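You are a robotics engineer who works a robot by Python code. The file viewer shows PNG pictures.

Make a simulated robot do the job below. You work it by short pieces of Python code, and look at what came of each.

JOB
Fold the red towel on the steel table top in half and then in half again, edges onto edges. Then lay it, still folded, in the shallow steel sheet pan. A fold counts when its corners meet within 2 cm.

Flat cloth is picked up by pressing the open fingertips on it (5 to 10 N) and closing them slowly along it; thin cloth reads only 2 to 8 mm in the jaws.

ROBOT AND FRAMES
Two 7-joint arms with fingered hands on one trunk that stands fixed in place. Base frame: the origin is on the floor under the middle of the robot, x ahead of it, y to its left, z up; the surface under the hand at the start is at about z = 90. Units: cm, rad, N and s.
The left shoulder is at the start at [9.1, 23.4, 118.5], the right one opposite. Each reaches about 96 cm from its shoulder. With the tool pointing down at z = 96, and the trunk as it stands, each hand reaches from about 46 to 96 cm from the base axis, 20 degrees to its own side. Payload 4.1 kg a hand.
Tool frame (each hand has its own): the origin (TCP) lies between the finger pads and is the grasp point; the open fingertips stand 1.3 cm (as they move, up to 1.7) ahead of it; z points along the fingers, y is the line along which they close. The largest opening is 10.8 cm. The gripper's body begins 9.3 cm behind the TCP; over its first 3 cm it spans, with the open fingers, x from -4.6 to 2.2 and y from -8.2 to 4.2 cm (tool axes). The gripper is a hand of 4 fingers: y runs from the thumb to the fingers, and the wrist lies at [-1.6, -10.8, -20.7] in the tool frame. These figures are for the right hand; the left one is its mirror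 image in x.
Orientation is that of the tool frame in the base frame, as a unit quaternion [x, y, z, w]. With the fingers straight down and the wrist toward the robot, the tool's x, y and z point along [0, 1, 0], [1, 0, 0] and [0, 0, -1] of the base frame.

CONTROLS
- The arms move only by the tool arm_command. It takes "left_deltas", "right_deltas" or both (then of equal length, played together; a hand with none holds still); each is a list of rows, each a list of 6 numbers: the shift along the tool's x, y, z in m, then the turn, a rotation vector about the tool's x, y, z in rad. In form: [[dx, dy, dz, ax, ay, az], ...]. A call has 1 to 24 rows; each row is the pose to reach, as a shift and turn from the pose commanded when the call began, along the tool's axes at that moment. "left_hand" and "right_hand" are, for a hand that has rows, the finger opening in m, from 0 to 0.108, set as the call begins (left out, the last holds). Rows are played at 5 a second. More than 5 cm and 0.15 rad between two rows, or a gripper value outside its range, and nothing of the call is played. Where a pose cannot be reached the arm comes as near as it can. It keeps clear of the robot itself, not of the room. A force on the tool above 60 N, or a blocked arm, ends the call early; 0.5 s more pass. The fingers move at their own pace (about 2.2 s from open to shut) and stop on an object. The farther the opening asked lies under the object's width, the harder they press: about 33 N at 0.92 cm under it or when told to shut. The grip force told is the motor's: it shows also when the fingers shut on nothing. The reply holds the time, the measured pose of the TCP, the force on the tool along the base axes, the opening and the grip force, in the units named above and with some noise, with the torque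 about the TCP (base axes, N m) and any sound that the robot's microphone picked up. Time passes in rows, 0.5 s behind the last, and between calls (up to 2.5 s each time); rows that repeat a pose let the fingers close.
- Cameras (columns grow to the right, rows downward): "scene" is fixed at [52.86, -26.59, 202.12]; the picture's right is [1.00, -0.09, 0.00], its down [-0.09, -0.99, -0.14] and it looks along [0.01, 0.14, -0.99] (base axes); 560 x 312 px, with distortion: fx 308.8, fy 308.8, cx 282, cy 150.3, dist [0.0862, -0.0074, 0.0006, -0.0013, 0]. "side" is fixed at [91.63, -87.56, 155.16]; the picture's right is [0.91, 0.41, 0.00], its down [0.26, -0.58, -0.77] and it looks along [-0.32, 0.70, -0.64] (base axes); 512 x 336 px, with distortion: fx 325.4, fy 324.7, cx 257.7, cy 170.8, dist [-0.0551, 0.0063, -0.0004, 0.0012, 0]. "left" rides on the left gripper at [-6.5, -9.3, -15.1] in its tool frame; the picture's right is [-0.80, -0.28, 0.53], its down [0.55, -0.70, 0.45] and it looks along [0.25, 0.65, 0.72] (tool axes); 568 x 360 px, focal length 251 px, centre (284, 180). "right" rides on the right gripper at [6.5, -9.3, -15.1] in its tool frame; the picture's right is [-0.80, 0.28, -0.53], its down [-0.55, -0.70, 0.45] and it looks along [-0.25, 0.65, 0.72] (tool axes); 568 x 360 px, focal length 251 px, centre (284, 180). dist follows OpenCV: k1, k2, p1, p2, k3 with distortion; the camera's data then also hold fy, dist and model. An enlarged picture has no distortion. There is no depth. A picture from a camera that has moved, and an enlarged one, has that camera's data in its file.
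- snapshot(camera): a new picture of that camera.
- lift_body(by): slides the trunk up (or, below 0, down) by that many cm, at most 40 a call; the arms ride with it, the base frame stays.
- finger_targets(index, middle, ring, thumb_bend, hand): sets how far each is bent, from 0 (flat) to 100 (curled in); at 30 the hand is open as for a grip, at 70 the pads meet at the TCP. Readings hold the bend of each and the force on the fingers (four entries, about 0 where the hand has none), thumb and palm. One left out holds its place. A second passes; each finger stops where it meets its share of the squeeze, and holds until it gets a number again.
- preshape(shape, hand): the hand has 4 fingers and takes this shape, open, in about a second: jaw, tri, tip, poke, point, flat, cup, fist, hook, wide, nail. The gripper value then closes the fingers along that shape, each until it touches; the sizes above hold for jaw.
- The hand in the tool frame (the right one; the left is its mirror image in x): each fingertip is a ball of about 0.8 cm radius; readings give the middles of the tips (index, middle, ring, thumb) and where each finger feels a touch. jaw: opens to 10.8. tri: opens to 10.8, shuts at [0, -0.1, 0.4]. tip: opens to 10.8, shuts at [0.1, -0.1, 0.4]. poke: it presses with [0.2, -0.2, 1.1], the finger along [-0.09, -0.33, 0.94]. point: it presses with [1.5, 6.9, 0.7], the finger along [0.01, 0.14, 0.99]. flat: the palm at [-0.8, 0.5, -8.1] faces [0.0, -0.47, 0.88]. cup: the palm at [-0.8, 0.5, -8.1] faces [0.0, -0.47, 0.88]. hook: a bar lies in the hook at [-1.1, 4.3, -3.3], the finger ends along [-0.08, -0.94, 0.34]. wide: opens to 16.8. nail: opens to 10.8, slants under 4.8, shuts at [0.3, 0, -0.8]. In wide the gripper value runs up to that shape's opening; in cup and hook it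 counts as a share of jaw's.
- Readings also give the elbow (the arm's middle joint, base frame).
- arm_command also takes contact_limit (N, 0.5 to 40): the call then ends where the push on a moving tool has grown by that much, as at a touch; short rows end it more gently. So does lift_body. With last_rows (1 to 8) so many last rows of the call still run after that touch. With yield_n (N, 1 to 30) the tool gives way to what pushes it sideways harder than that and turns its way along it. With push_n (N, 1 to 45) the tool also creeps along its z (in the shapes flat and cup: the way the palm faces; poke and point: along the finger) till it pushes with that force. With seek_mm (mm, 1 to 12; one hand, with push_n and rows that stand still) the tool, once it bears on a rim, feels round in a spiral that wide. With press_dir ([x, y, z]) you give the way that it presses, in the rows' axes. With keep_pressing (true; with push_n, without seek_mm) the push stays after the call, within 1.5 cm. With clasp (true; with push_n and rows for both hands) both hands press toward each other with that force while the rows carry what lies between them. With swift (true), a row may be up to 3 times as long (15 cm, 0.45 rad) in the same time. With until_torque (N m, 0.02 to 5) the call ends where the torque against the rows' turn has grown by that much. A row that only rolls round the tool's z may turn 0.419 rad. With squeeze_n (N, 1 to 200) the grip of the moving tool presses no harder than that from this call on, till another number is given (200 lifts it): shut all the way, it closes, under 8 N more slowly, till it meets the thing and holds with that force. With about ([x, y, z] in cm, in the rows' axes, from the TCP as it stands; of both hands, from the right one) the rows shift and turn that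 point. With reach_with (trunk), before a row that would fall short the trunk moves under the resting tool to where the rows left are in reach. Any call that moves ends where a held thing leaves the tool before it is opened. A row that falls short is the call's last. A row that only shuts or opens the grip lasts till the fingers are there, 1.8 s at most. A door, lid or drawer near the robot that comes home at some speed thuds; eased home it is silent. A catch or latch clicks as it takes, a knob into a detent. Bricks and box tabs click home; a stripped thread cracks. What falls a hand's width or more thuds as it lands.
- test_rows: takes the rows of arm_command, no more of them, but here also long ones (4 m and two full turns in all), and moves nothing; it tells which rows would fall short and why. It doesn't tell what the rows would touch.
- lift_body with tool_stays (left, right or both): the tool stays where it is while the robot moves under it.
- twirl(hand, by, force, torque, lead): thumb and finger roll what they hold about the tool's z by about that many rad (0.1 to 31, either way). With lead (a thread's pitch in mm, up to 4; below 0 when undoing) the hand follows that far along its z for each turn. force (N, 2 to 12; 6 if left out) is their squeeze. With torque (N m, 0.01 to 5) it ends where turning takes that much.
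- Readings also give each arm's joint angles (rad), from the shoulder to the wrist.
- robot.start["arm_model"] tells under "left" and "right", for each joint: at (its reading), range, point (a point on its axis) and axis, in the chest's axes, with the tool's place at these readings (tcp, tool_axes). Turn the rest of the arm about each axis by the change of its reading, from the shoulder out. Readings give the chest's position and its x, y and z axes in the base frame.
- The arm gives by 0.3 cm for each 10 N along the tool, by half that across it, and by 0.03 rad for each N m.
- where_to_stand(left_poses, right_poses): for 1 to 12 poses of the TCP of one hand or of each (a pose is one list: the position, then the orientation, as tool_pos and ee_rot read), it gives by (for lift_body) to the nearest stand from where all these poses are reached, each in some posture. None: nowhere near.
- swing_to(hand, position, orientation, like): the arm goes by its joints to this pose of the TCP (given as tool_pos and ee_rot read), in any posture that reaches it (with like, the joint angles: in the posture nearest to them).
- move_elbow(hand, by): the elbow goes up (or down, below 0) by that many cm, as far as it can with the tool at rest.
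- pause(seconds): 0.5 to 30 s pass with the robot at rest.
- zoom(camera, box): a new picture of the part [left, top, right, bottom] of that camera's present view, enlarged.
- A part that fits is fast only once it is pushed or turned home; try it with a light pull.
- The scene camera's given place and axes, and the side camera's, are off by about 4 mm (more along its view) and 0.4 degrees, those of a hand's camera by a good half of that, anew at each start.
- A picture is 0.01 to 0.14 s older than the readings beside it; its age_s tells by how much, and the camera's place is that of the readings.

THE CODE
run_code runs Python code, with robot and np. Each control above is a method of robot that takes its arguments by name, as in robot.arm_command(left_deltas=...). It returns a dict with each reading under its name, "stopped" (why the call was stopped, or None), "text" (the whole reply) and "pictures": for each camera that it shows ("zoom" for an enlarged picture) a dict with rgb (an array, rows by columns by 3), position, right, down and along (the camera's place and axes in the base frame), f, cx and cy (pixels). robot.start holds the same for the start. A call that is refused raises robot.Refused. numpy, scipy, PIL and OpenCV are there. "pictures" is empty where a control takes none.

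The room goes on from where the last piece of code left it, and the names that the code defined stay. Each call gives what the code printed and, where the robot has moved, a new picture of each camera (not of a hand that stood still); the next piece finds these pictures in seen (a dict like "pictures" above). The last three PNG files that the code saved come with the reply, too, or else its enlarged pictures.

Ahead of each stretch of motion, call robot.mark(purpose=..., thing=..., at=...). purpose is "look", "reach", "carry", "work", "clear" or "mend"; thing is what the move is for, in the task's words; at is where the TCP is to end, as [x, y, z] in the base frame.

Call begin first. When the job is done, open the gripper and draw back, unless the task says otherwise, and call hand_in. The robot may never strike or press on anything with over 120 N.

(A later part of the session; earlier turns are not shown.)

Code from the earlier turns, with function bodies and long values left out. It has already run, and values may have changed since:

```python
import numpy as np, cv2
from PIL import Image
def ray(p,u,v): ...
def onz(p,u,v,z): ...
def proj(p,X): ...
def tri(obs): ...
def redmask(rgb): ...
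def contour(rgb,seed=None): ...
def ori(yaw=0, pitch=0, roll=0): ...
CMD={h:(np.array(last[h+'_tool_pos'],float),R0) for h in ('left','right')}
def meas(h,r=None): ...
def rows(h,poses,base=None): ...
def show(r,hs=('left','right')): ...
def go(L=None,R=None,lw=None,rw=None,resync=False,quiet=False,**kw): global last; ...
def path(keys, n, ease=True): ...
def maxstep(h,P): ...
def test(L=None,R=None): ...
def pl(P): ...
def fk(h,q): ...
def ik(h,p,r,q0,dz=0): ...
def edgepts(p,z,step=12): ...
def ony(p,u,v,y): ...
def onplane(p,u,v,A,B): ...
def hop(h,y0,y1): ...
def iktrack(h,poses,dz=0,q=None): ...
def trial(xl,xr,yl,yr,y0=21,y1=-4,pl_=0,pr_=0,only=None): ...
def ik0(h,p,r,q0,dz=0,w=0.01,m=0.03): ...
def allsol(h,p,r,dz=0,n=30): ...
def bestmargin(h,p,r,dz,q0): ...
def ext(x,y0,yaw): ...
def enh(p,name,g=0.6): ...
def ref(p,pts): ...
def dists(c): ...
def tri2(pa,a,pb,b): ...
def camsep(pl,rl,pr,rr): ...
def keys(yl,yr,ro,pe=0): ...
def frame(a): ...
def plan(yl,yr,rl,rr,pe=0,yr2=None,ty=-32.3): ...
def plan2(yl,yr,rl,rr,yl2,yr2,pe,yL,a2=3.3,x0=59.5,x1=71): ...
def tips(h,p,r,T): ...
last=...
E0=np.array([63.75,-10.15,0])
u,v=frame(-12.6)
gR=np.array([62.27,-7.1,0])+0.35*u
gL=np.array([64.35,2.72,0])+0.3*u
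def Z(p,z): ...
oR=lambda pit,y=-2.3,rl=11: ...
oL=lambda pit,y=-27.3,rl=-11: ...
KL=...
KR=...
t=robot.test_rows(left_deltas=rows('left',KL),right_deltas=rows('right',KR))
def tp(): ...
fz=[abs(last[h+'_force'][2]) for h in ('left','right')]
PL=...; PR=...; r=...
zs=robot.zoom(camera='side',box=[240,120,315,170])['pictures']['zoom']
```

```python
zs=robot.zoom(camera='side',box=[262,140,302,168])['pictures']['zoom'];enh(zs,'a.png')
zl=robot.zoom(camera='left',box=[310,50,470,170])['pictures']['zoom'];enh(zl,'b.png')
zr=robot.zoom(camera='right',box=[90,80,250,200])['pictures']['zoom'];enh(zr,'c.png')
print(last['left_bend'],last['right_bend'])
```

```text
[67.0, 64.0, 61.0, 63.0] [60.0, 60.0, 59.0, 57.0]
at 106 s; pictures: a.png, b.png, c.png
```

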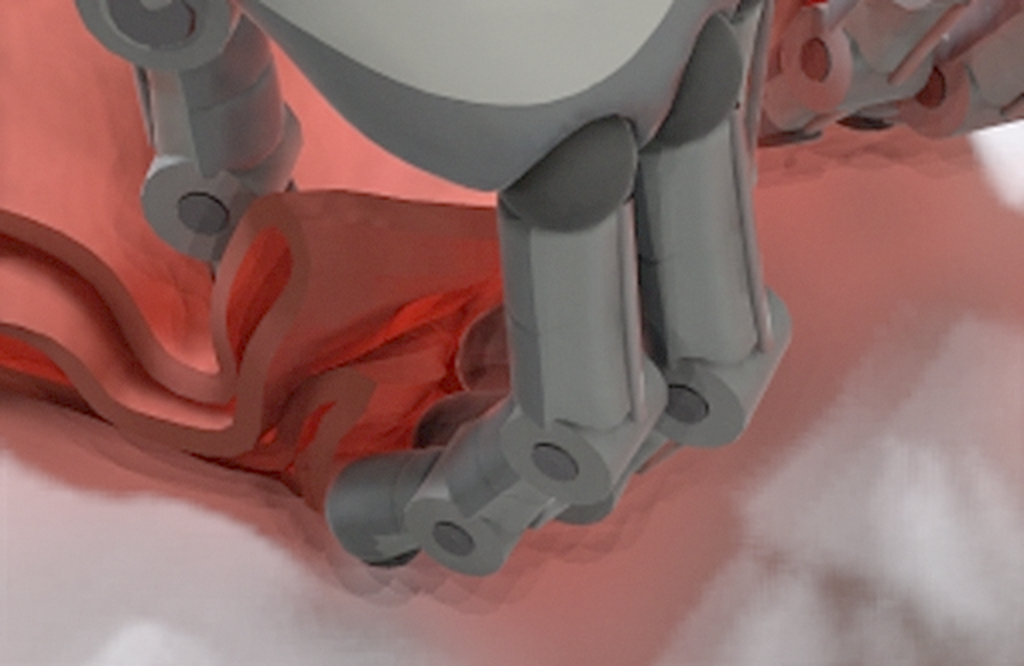

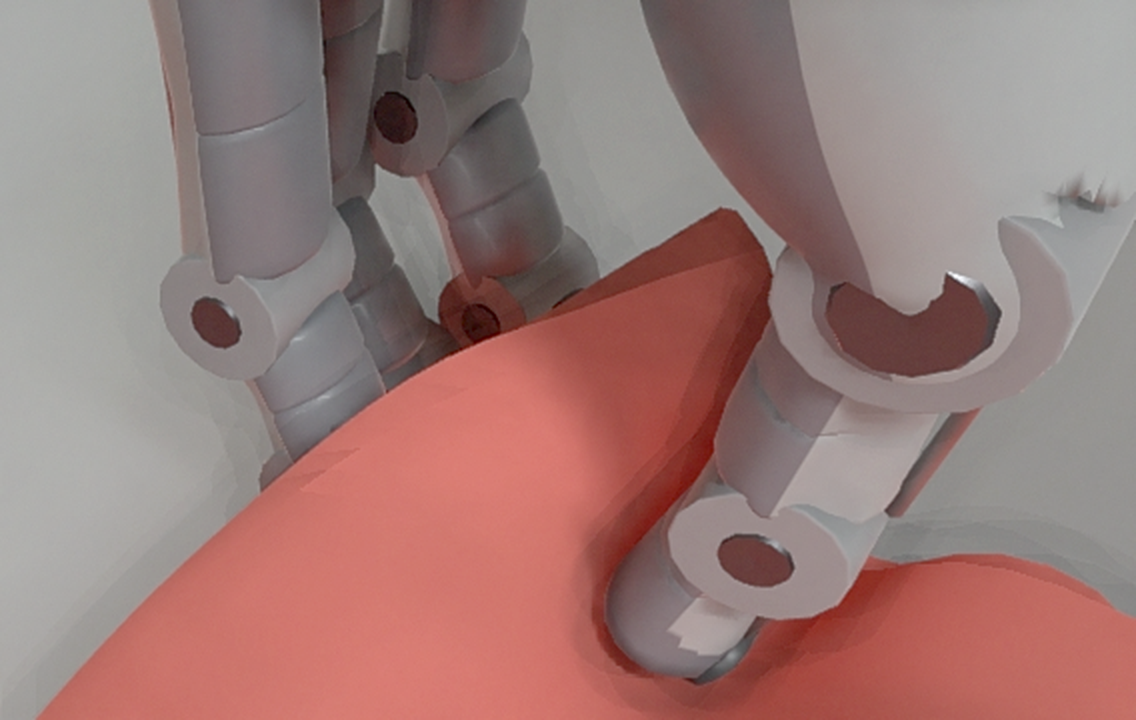

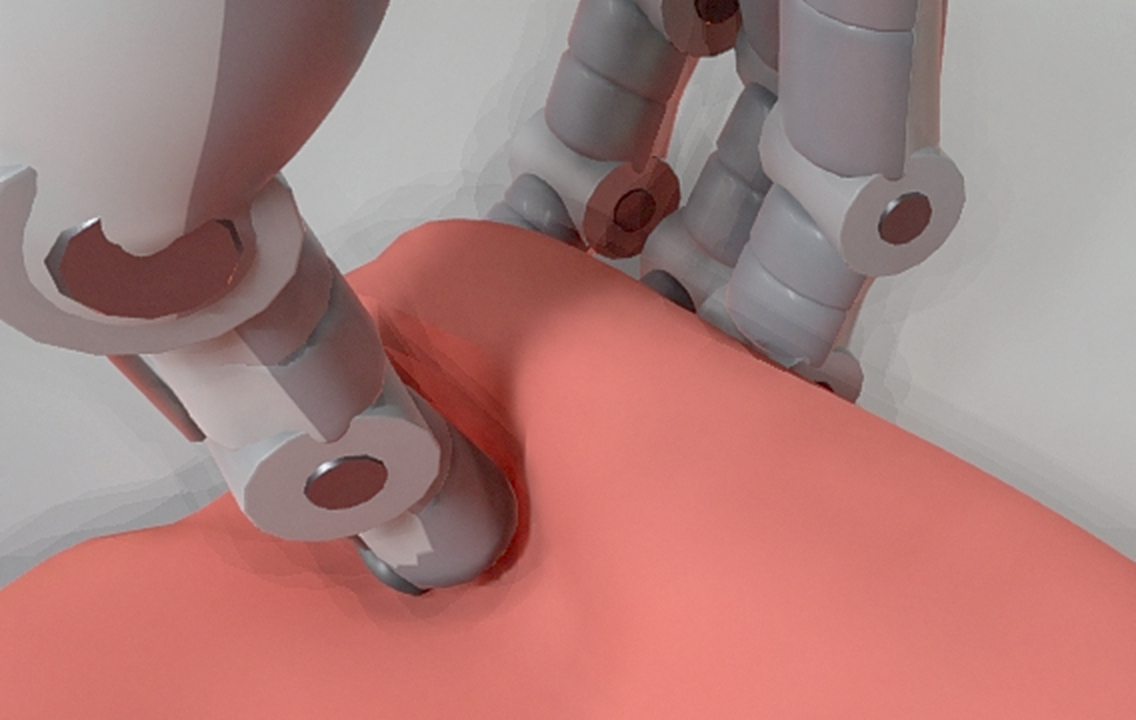

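```python
PL=[(Z(gL,91.72),oL(p)) for p in (-11,-13,-14,-14,-14)];PR=[(Z(gR,91.72),oR(p)) for p in (-11,-13,-14,-14,-14)]
r=go(L=PL,R=PR,lw=0,rw=0);tp()
zs=robot.zoom(camera='side',box=[262,140,302,168])['pictures']['zoom'];enh(zs,'a.png')
zs=robot.zoom(camera='side',box=[240,120,315,170])['pictures']['zoom'];enh(zs,'b.png')
```

```text
t 108.0 stopped None
left [64.6, 2.66, 91.96] [0.837, 0.525, -0.144, -0.054] F [0.1, -1.5, 3.0] w 0.78 gf 33.1 ff [0.0, 0.1, 0.0, 0.0, 0.0, 0.0] elb [43.79, 36.69, 123.06]
   tips [[-0.96, 1.14, 0.4], [1.04, 1.24, 0.38], [2.87, 0.82, 0.16], [-0.09, -0.91, 0.17]] q [1.176, 0.63, -1.326, 1.267, -1.784, 0.888, -2.655]
right [62.67, -7.28, 91.93] [0.719, 0.678, -0.013, -0.153] F [1.5, 1.6, 4.1] w 0.57 gf 33.0 ff [0.1, 0.0, 0.0, 0.1, 0.0, 0.1] elb [45.5, -35.5, 135.81]
   tips [[0.82, 0.83, 0.43], [-0.9, 1.04, 0.41], [-2.71, 0.43, 0.15], [0.07, -1.15, 0.2]] q [1.548, 0.703, -1.93, 1.508, -1.885, 0.642, -1.646]
left [[-1.2, 11.44, 90.68], [-0.7, 13.34, 90.31], [-0.66, 15.23, 90.28], [-2.88, 12.8, 91.23]]
right [[-1.11, 3.57, 90.68], [-0.67, 1.94, 90.32], [-0.94, 0.03, 90.37], [-2.84, 2.46, 91.23]]
at 108 s; pictures: scene, right, left, side, a.png, b.png
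```

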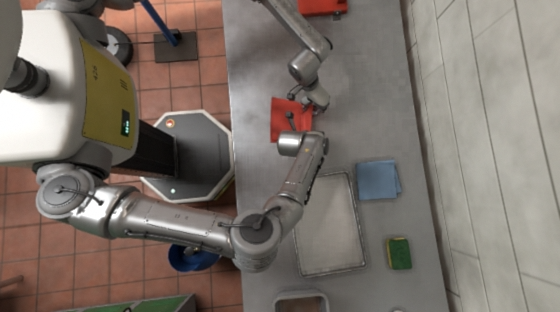

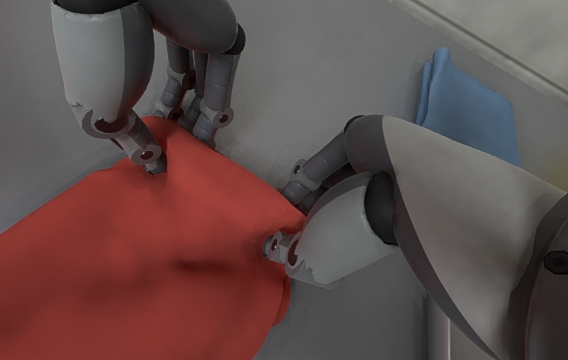

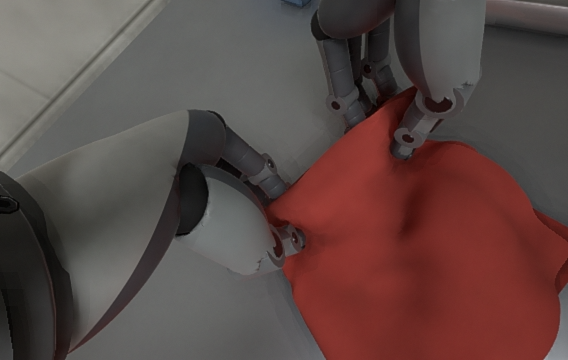

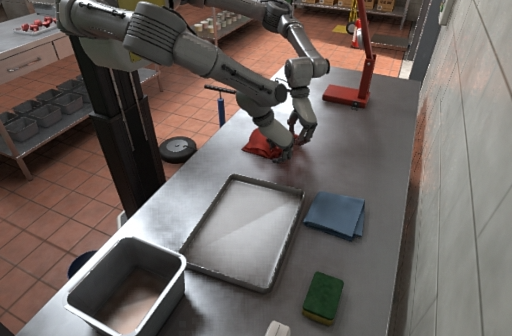

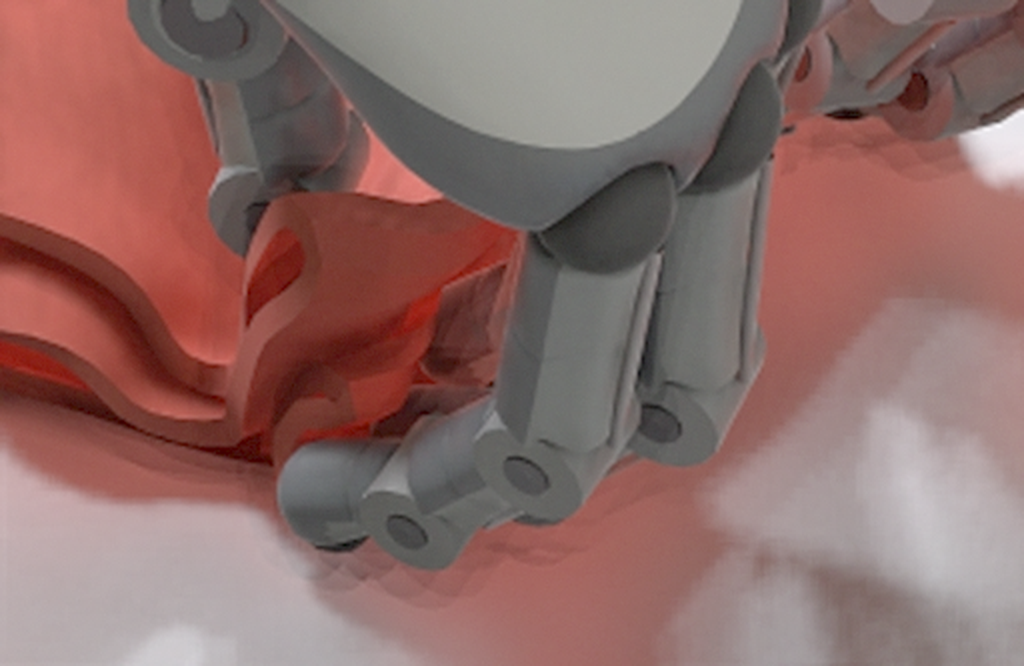

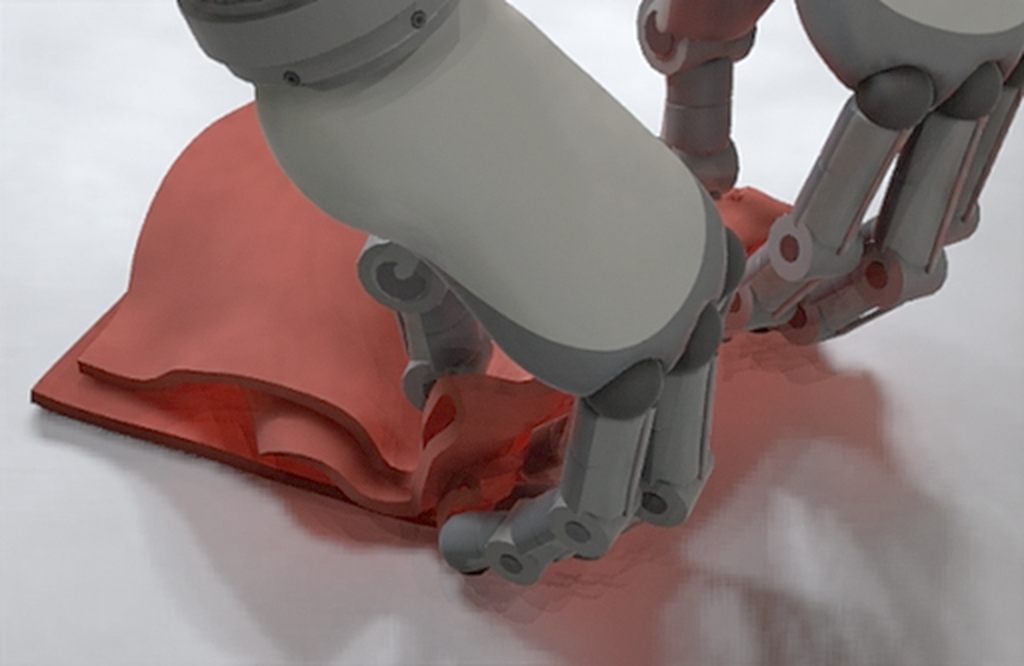

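```python
robot.mark(purpose='mend',thing='red towel: lift it by the far edge so that the rolled-under corners fall out',at=list(map(float,Z(gR-2.5*u,98))))
PL=path([CMD['left'],(Z(gL-0.6*u,94.5),oL(-14)),(Z(gL-2.5*u,98),oL(-12))],7)
PR=path([CMD['right'],(Z(gR-0.6*u,94.5),oR(-14)),(Z(gR-2.5*u,98),oR(-12))],7)
r=go(L=PL,R=PR)
zs=robot.zoom(camera='side',box=[232,110,317,170])['pictures']['zoom'];enh(zs,'a.png')
```

```text
t 110.0 stopped None
left [62.33, 3.17, 97.91] [0.84, 0.524, -0.137, -0.039] F [-0.6, -2.0, -1.0] w 0.37 gf 33.4 ff [0.0, 0.1, 0.0, 0.0, 0.1, 0.0] elb [43.15, 40.11, 126.58]
   tips [[-0.79, 1.13, 0.38], [1.03, 1.25, 0.55], [2.72, 0.57, 0.15], [-0.08, -0.89, 0.25]] q [1.236, 0.747, -1.306, 1.487, -1.808, 0.939, -2.519]
right [60.16, -6.68, 98.06] [0.722, 0.677, -0.003, -0.141] F [0.4, 2.0, -0.7] w 0.19 gf 32.9 ff [0.0, 0.0, 0.0, 0.1, 0.0, 0.0] elb [44.26, -36.5, 140.49]
   tips [[0.82, 0.83, 0.43], [-1.01, 0.97, 0.52], [-2.65, 0.19, 0.09], [0.07, -1.15, 0.2]] q [1.676, 0.773, -1.922, 1.7, -1.922, 0.728, -1.515]
at 110 s; pictures: scene, right, left, side, a.png
```

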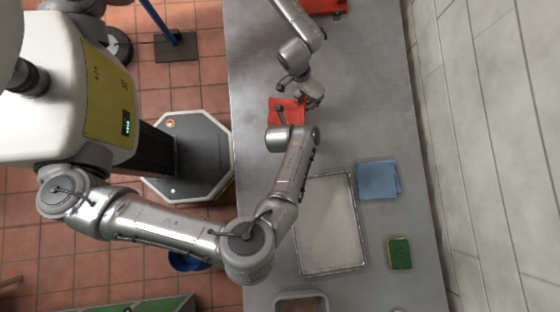

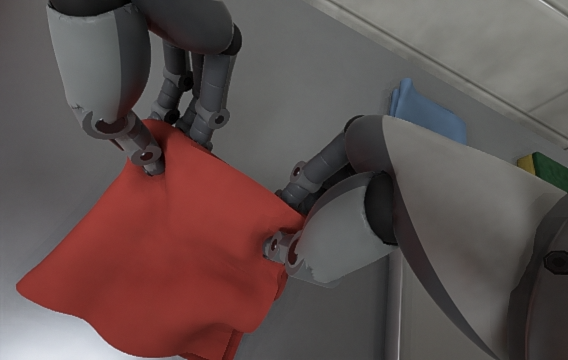

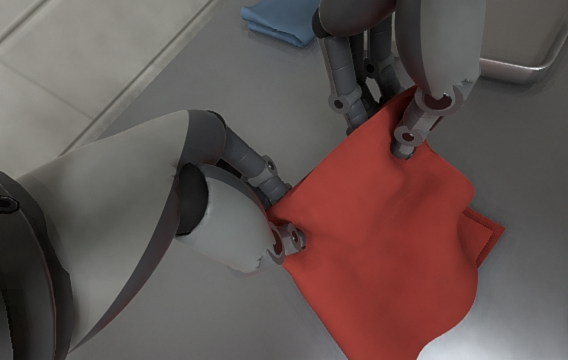

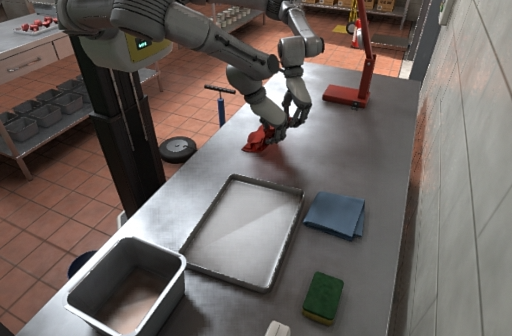

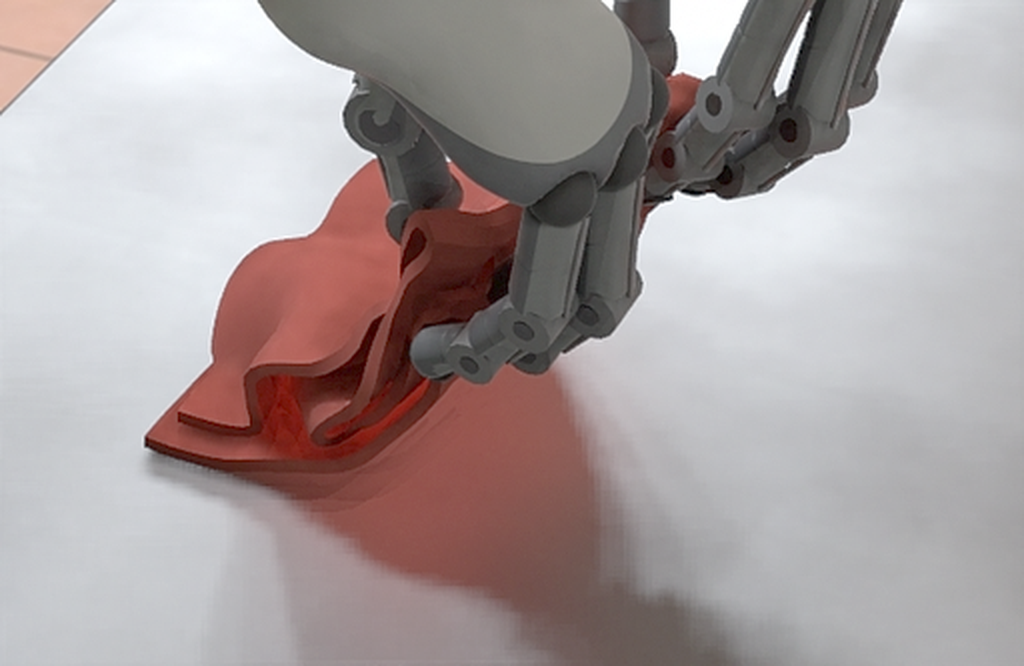

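```python
robot.mark(purpose='mend',thing='red towel: let it hang so that the rolled-under corners fall out',at=list(map(float,Z(gR-6*u,109))))
PL=path([CMD['left'],(Z(gL-4.5*u,103),oL(-9)),(Z(gL-6*u,109),oL(-5))],9)
PR=path([CMD['right'],(Z(gR-4.5*u,103),oR(-9)),(Z(gR-6*u,109),oR(-5))],9)
r=go(L=PL,R=PR)
zs=robot.zoom(camera='side',box=[222,90,332,170])['pictures']['zoom'];enh(zs,'a.png')
```

```text
t 112.6 stopped None
left [58.88, 4.07, 109.07] [0.846, 0.522, -0.105, 0.013] F [-0.1, -0.7, -0.1] w 0.08 gf 32.8 ff [0.1, 0.0, 0.0, 0.0, 0.1, 0.1] elb [41.38, 44.27, 132.97]
   tips [[-0.91, 1.04, 0.5], [1.08, 1.11, 0.48], [2.74, 0.49, 0.09], [-0.07, -0.69, 0.27]] q [1.337, 0.916, -1.225, 1.784, -1.836, 1.0, -2.337]
right [56.76, -5.82, 109.05] [0.721, 0.685, 0.037, -0.1] F [-0.1, 0.3, -0.4] w 0.0 gf 32.9 ff [0.0, 0.0, 0.0, 0.0, 0.1, 0.0] elb [41.35, -38.38, 148.69]
   tips [[0.96, 0.92, 0.52], [-1.07, 1.02, 0.63], [-2.66, 0.18, 0.14], [0.08, -1.02, 0.24]] q [1.874, 0.885, -1.861, 1.96, -1.965, 0.883, -1.354]
at 113 s; pictures: scene, right, left, side, a.png
```

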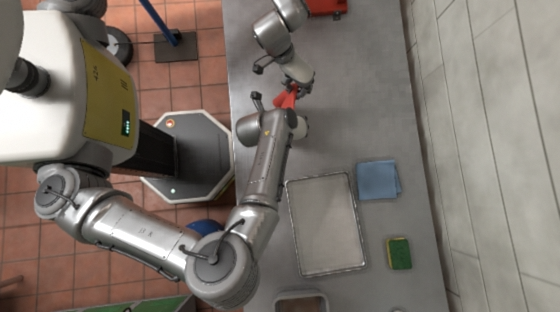

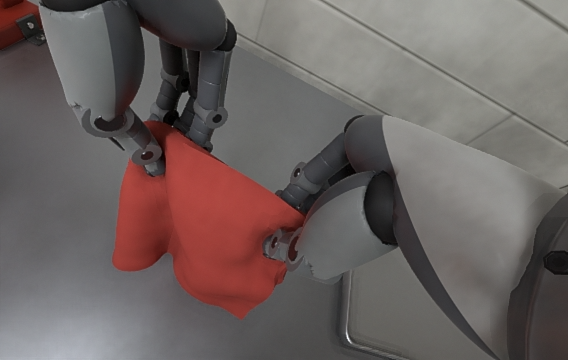

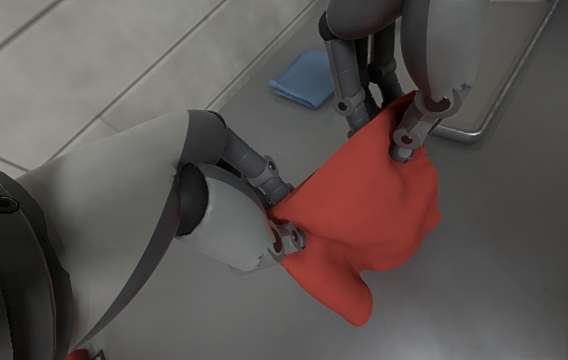

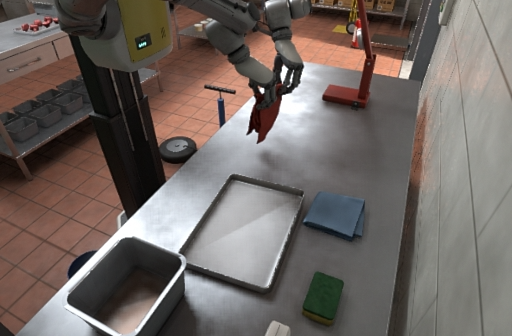

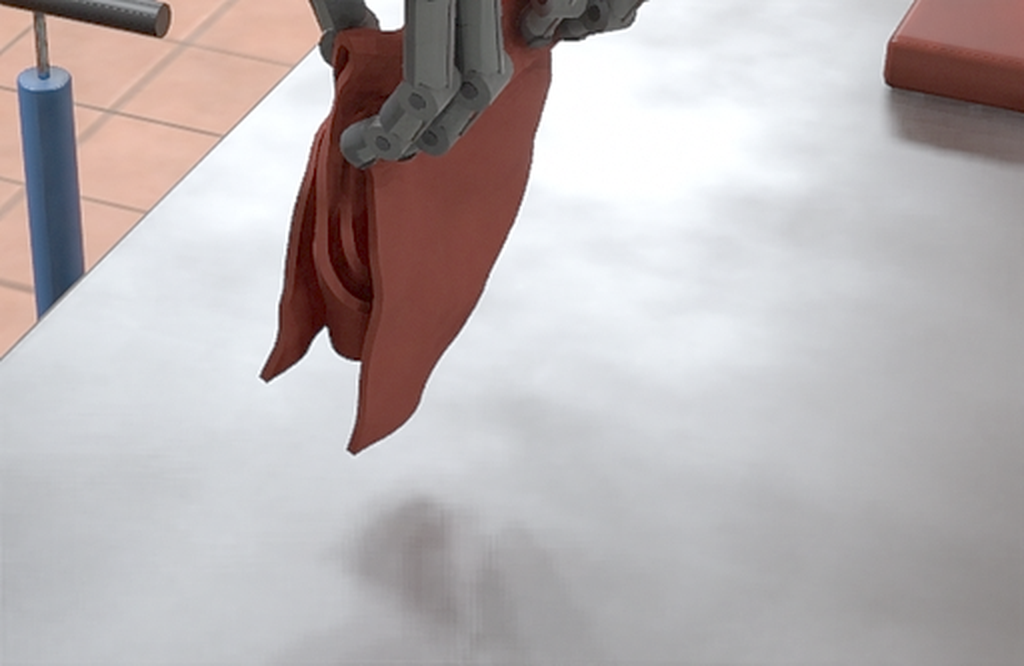

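```python
zs=robot.zoom(camera='side',box=[228,92,308,146])['pictures']['zoom'];enh(zs,'a.png',0.45)
zl=robot.zoom(camera='left',box=[260,80,520,340])['pictures']['zoom'];enh(zl,'b.png')
zr=robot.zoom(camera='right',box=[90,100,340,330])['pictures']['zoom'];enh(zr,'c.png')
```

```text
at 113 s; pictures: a.png, b.png, c.png
```

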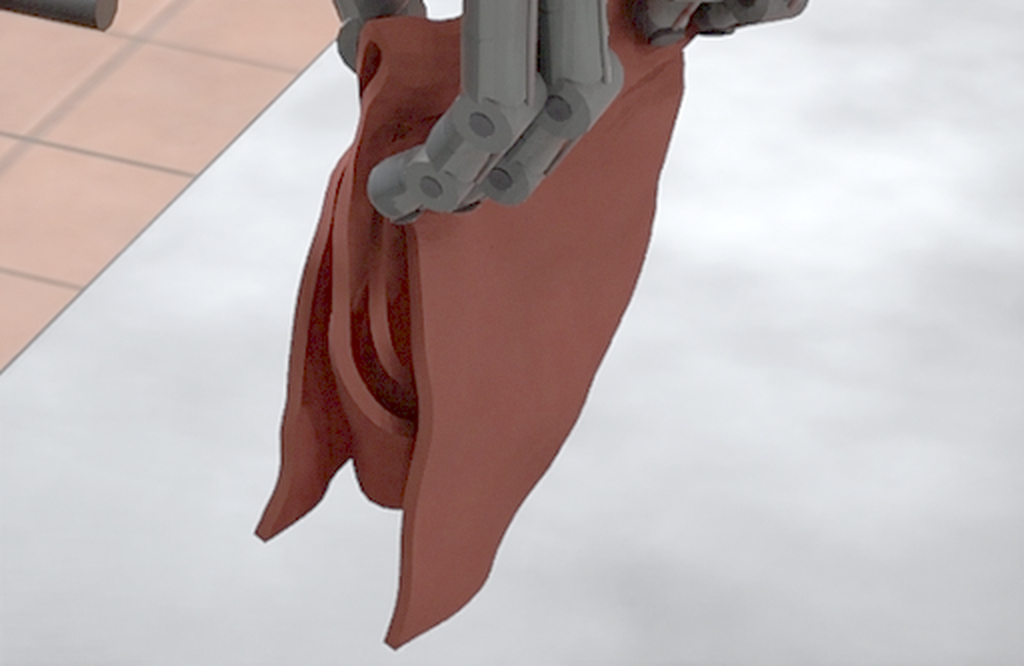

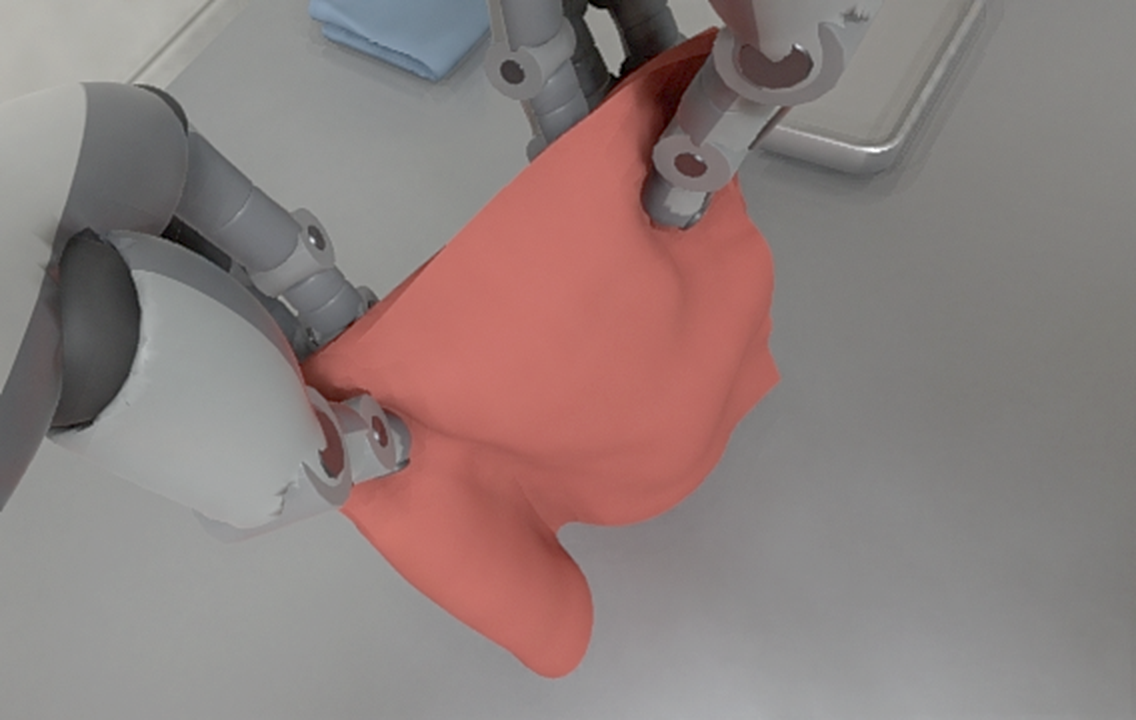

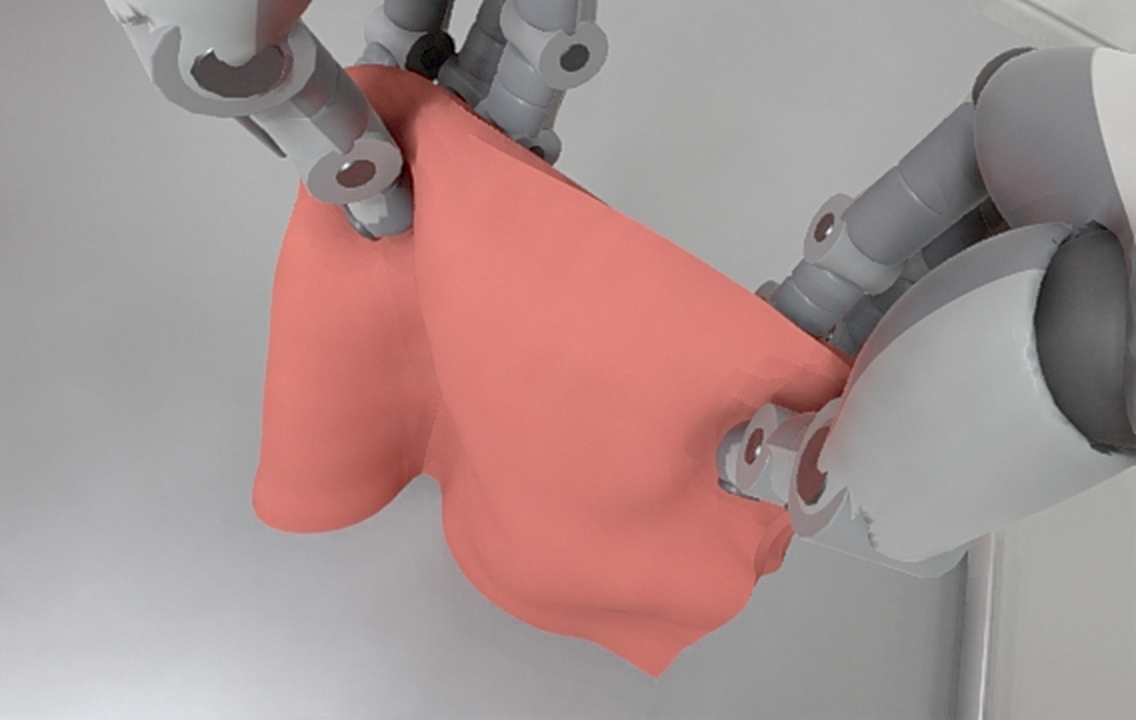

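```python
robot.mark(purpose='mend',thing='red towel: shake the curled inner corners out',at=list(map(float,CMD['right'][0])))
cL,cR=CMD['left'],CMD['right']
seq=[(3,0.5),(3,0.5),(-3,0.5),(-3,0.5),(3,0.5),(3,0.5),(-2,0.3),(-2,0.3),(0,0),(0,0),(0,0)]
PL=[(cL[0]+a*u+[0,0,b],cL[1]) for a,b in seq];PR=[(cR[0]+a*u+[0,0,b],cR[1]) for a,b in seq]
t=robot.test_rows(left_deltas=rows('left',PL),right_deltas=rows('right',PR));print(t['text'][:200])
if t['text'].startswith('every row'):
    r=go(L=PL,R=PR,swift=True)
zs=robot.zoom(camera='side',box=[228,92,308,146])['pictures']['zoom'];enh(zs,'a.png',0.45)
```

```text
every row is in reach
left fingertips at the last pose, as now bent (base frame): [[59.3, 2.6, 108.6], [60.2, 4.4, 108.2], [60.4, 6.2, 108.3], [58.0, 4.2, 108.9]]
right fingertips at the last pose, as
t 116.9 stopped None
left [58.64, 3.97, 109.14] [0.846, 0.523, -0.105, 0.013] F [0.1, -0.2, 0.4] w 0.08 gf 32.8 ff [0.0, 0.0, 0.1, 0.0, 0.0, 0.1] elb [41.46, 44.25, 133.16]
   tips [[-0.9, 1.1, 0.52], [1.08, 1.11, 0.48], [2.74, 0.49, 0.09], [-0.07, -0.69, 0.27]] q [1.335, 0.916, -1.223, 1.789, -1.84, 1.004, -2.332]
right [56.59, -6.0, 109.01] [0.721, 0.685, 0.039, -0.098] F [0.8, -0.6, 0.1] w 0.0 gf 32.7 ff [0.0, 0.0, 0.1, 0.1, 0.0, 0.1] elb [41.27, -37.92, 148.71]
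   tips [[0.96, 0.92, 0.52], [-1.07, 1.02, 0.63], [-2.66, 0.18, 0.14], [0.08, -1.02, 0.24]] q [1.88, 0.883, -1.869, 1.972, -1.981, 0.881, -1.33]
at 117 s; pictures: scene, side, a.png
```

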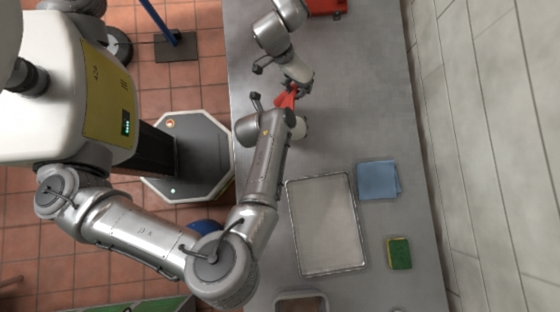

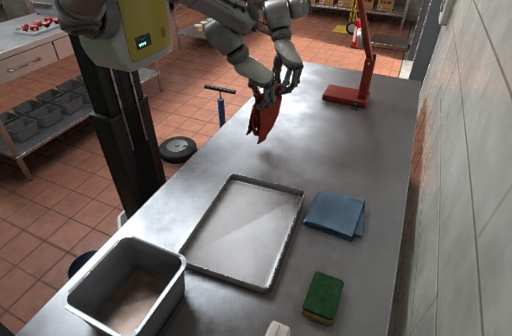

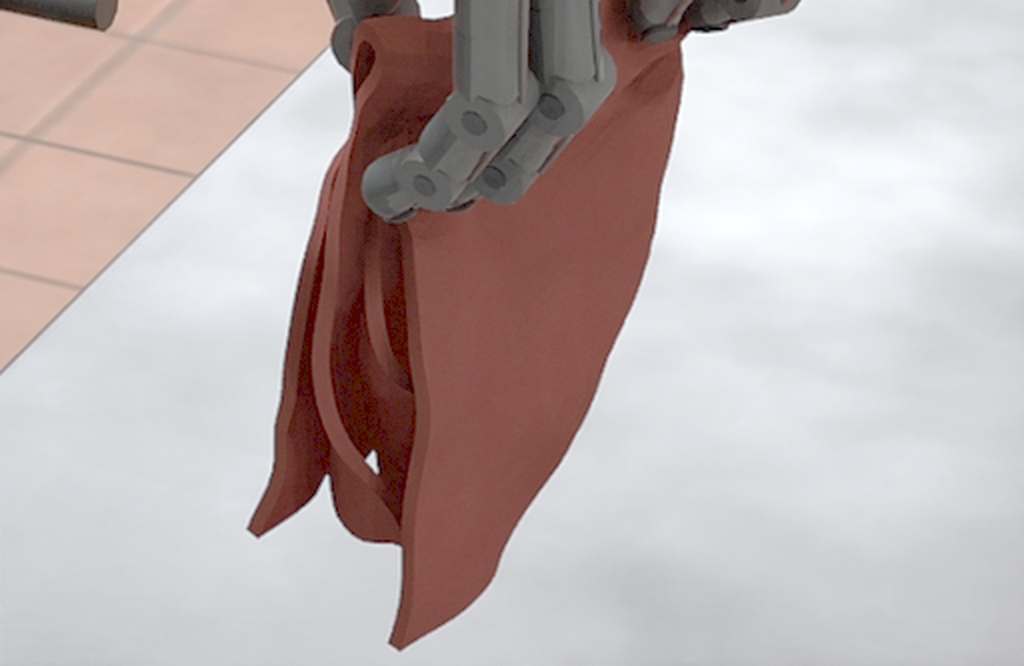

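```python
robot.mark(purpose='mend',thing='red towel: shake the curled inner corners out',at=list(map(float,cR[0])))
seq=[(4,1),(4,1),(-4,1),(-4,1),(4.5,1),(4.5,1),(-4,1),(-4,1),(4,1),(4,1),(-2,0.3),(-2,0.3),(0,0),(0,0),(0,0)]
PL=[(cL[0]+a*u+[0,0,b],cL[1]) for a,b in seq];PR=[(cR[0]+a*u+[0,0,b],cR[1]) for a,b in seq]
t=robot.test_rows(left_deltas=rows('left',PL),right_deltas=rows('right',PR));print(t['text'][:30])
if t['text'].startswith('every row'):
    r=go(L=PL,R=PR,swift=True)
zs=robot.zoom(camera='side',box=[228,92,308,146])['pictures']['zoom'];enh(zs,'a.png',0.45)
enh(robot.snapshot(camera='left')['pictures']['left'],'b.png')
enh(robot.snapshot(camera='right')['pictures']['right'],'c.png')
```

```text
every row is in reach
left fin
t 120.9 stopped None
left [58.77, 3.98, 109.13] [0.846, 0.522, -0.105, 0.013] F [0.6, 1.0, 0.2] w 0.07 gf 33.0 ff [0.0, 0.0, 0.1, 0.0, 0.0, 0.1] elb [41.46, 44.25, 133.16]
   tips [[-0.9, 1.1, 0.52], [1.08, 1.11, 0.48], [2.74, 0.49, 0.09], [-0.07, -0.69, 0.27]] q [1.333, 0.915, -1.222, 1.784, -1.84, 1.002, -2.337]
right [56.76, -6.04, 109.07] [0.721, 0.685, 0.039, -0.098] F [0.4, 0.0, 0.0] w 0.0 gf 33.1 ff [0.0, 0.1, 0.1, 0.0, 0.1, 0.0] elb [41.3, -38.12, 149.29]
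   tips [[0.96, 0.92, 0.52], [-1.07, 1.02, 0.63], [-2.66, 0.18, 0.14], [0.08, -1.02, 0.24]] q [1.88, 0.881, -1.874, 1.969, -1.981, 0.876, -1.33]
at 122 s; pictures: scene, side, a.png, b.png, c.png
```

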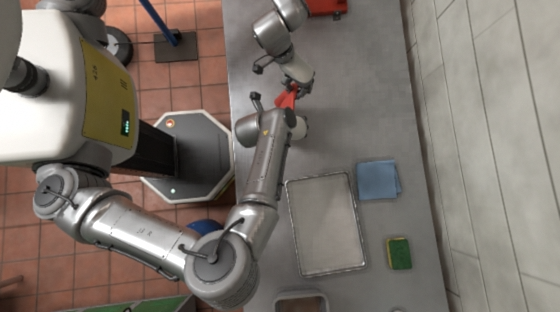

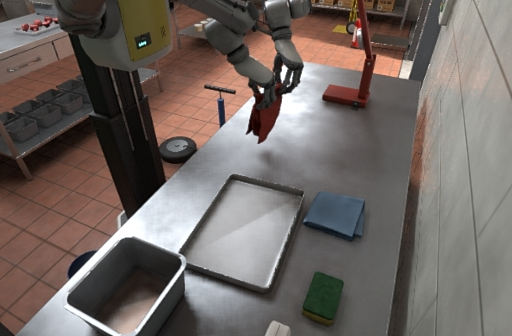

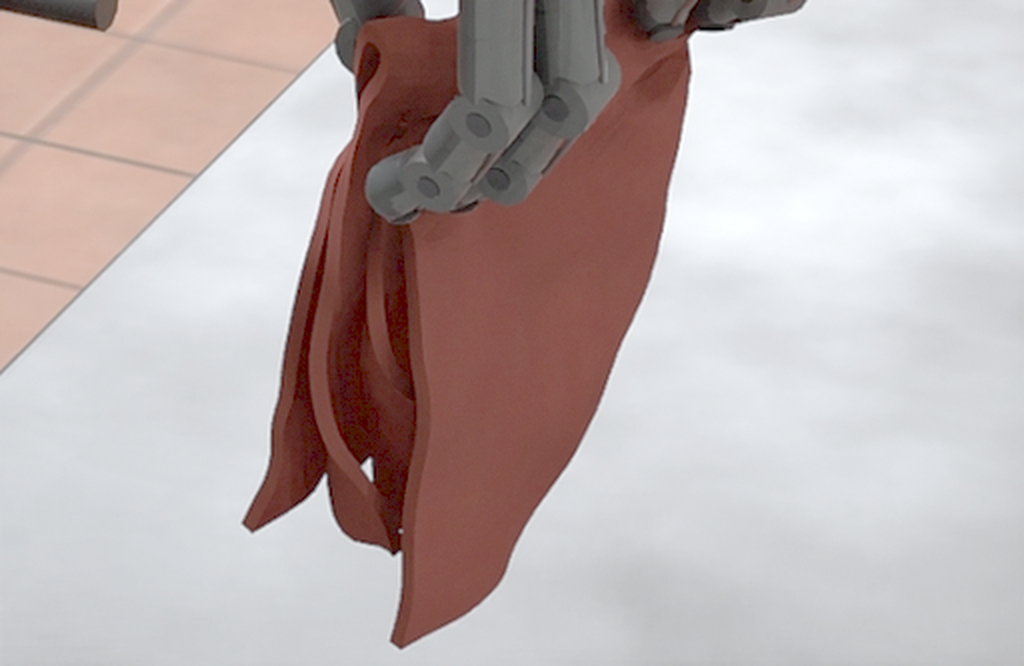

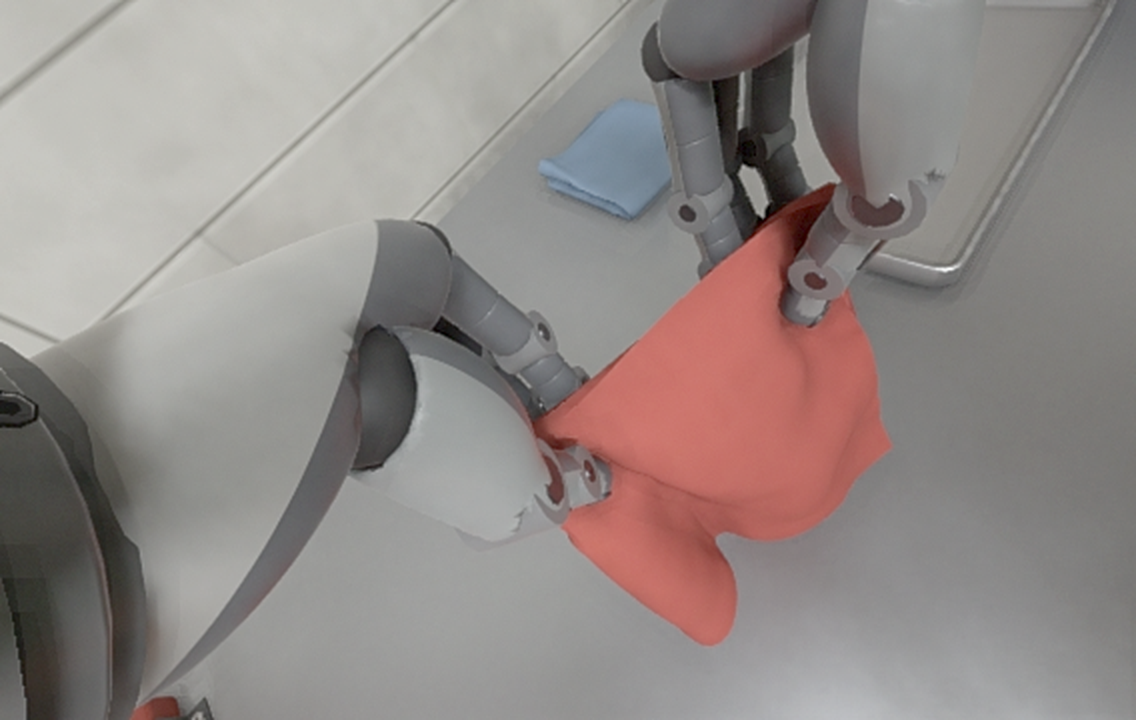

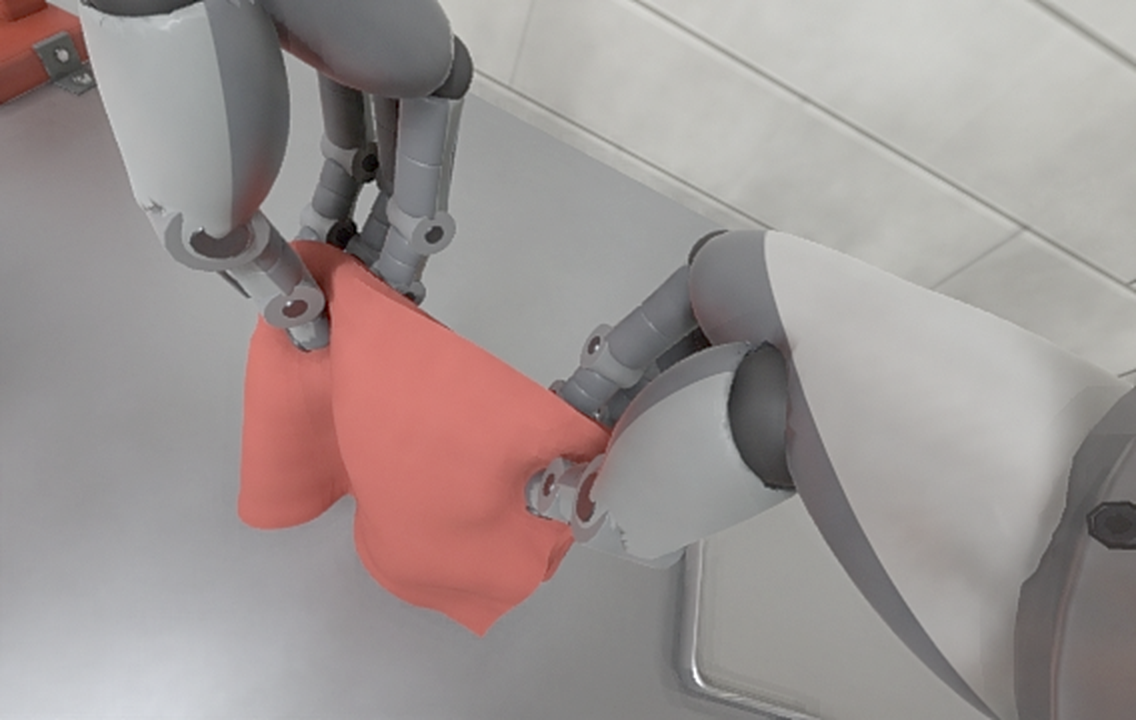

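```python
A=meas('right')[0]-2.0*v;B=A+u
def uz(p,pts,A=A):
    o=[]
    for a,b in pts:
        X=onplane(p,a/2,b/2,A,A+u);o.append((round(float((X-A)@u),1),round(float(X[2]),1)))
    return o
print('NR',uz(zs,[(410,230),(420,400),(408,550),(398,645)]))
print('FR',uz(zs,[(373,240),(375,320),(392,375),(412,398)]))
print('FL',uz(zs,[(335,220),(318,350),(330,440),(375,505),(395,553)]))
print('NL',uz(zs,[(345,160),(300,300),(275,450),(247,527)]))
print('top',uz(zs,[(370,42),(360,100)]))
pl_=robot.snapshot(camera='left')['pictures']['left'];pr_=robot.snapshot(camera='right')['pictures']['right']
print('NL tip',tri([(zs,247/2,527/2),(pl_,891/2,446/2),(pr_,483/2,636/2)]))
z1=robot.zoom(camera='side',box=[246,108,286,138])['pictures']['zoom']
im=z1['rgb'].astype(float);im=np.clip(im/110,0,1)**0.7*255
Image.fromarray(im.astype(np.uint8)).resize((1024,672),Image.LANCZOS).save('a.png')
z2=robot.zoom(camera='scene',box=[255,70,335,150])['pictures']['zoom'];enh(z2,'b.png')
```

```text
NR [(0.1, 106.8), (0.4, 102.1), (0.1, 97.4), (-0.2, 94.3)]
FR [(-1.1, 106.2), (-1.0, 103.9), (-0.5, 102.5), (0.2, 102.1)]
FL [(-2.2, 106.3), (-2.8, 102.4), (-2.5, 99.8), (-1.0, 98.4), (-0.4, 97.1)]
NL [(-1.9, 108.1), (-3.4, 103.6), (-4.3, 98.8), (-5.3, 96.0)]
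top [(-1.1, 111.5), (-1.4, 109.9)]
NL tip (array([51.62, -7.67, 96.63]), [0.07, 0.08, 0.13])
at 122 s; pictures: a.png, b.png
```

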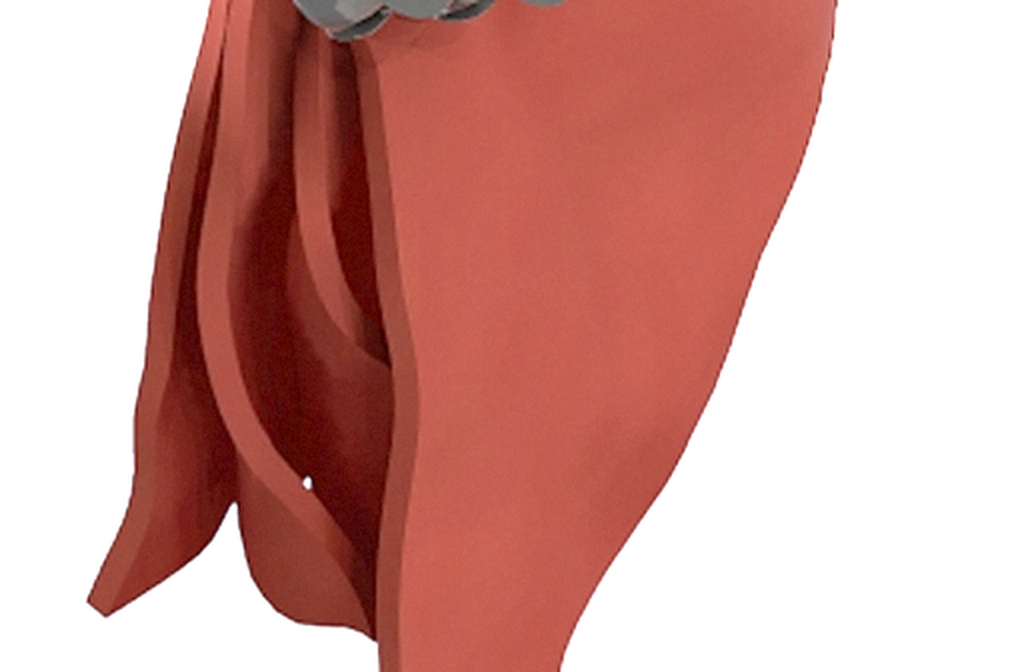

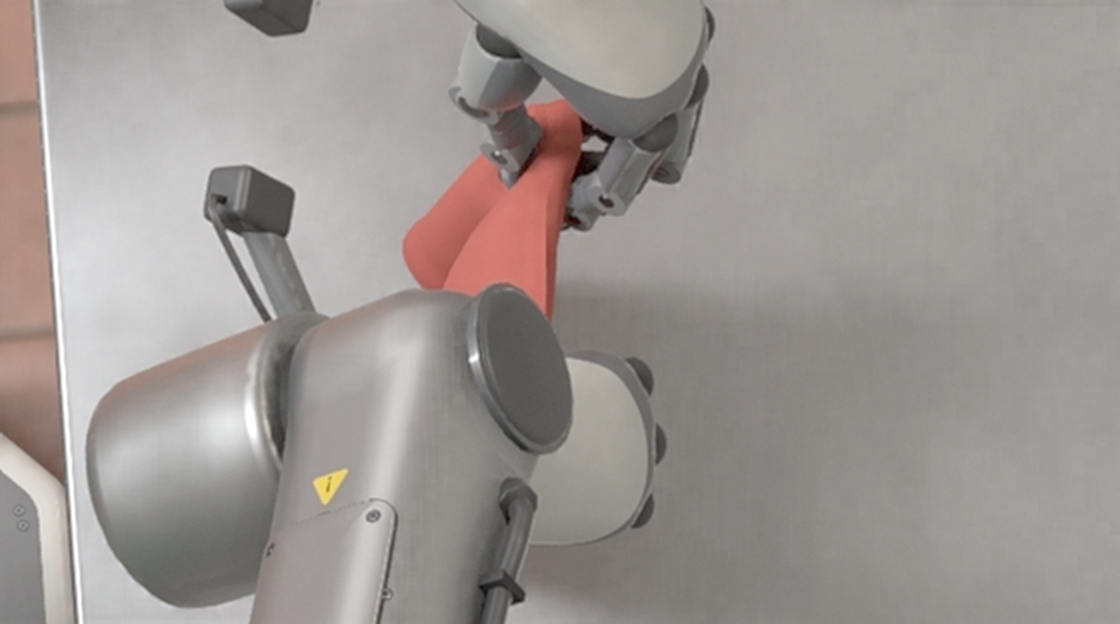

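```python
ps=seen['side']
for a,b in ((370,58),(363,25),(358,0)):
    print(np.round(onplane(ps,a,b,np.array([0,44.3,0.]),np.array([1,44.3,0.])),1))
hi=3*v+np.array([0,0,7.]);lo_=-8*v+np.array([0,0,0.])
seq=[hi*0.5,hi,hi,lo_,hi,hi,lo_,hi,hi,lo_,hi*0.6,hi*0.3,hi*0,hi*0]
PL=[(cL[0]+s-0.3*v*(i<12),cL[1]) for i,s in enumerate(seq)];PR=[(cR[0]+s+0.3*v*(i<12),cR[1]) for i,s in enumerate(seq)]
print(maxstep('left',PL))
t=robot.test_rows(left_deltas=rows('left',PL),right_deltas=rows('right',PR));print(t['text'])
```

```text
[ 80.2  44.3 109.2]
[ 75.2  44.3 121. ]
[ 71.9  44.3 129.3]
(np.float64(13.038404810405298), 0.0)
every row is in reach
left fingertips at the last pose, as now bent (base frame): [[59.3, 2.6, 108.6], [60.2, 4.4, 108.2], [60.4, 6.2, 108.3], [58.0, 4.2, 108.9]]
right fingertips at the last pose, as now bent (base frame): [[57.7, -5.0, 108.6], [57.7, -7.0, 108.1], [56.7, -8.6, 108.4], [55.8, -5.8, 108.8]]
at 122 s; pictures: scene, side
```

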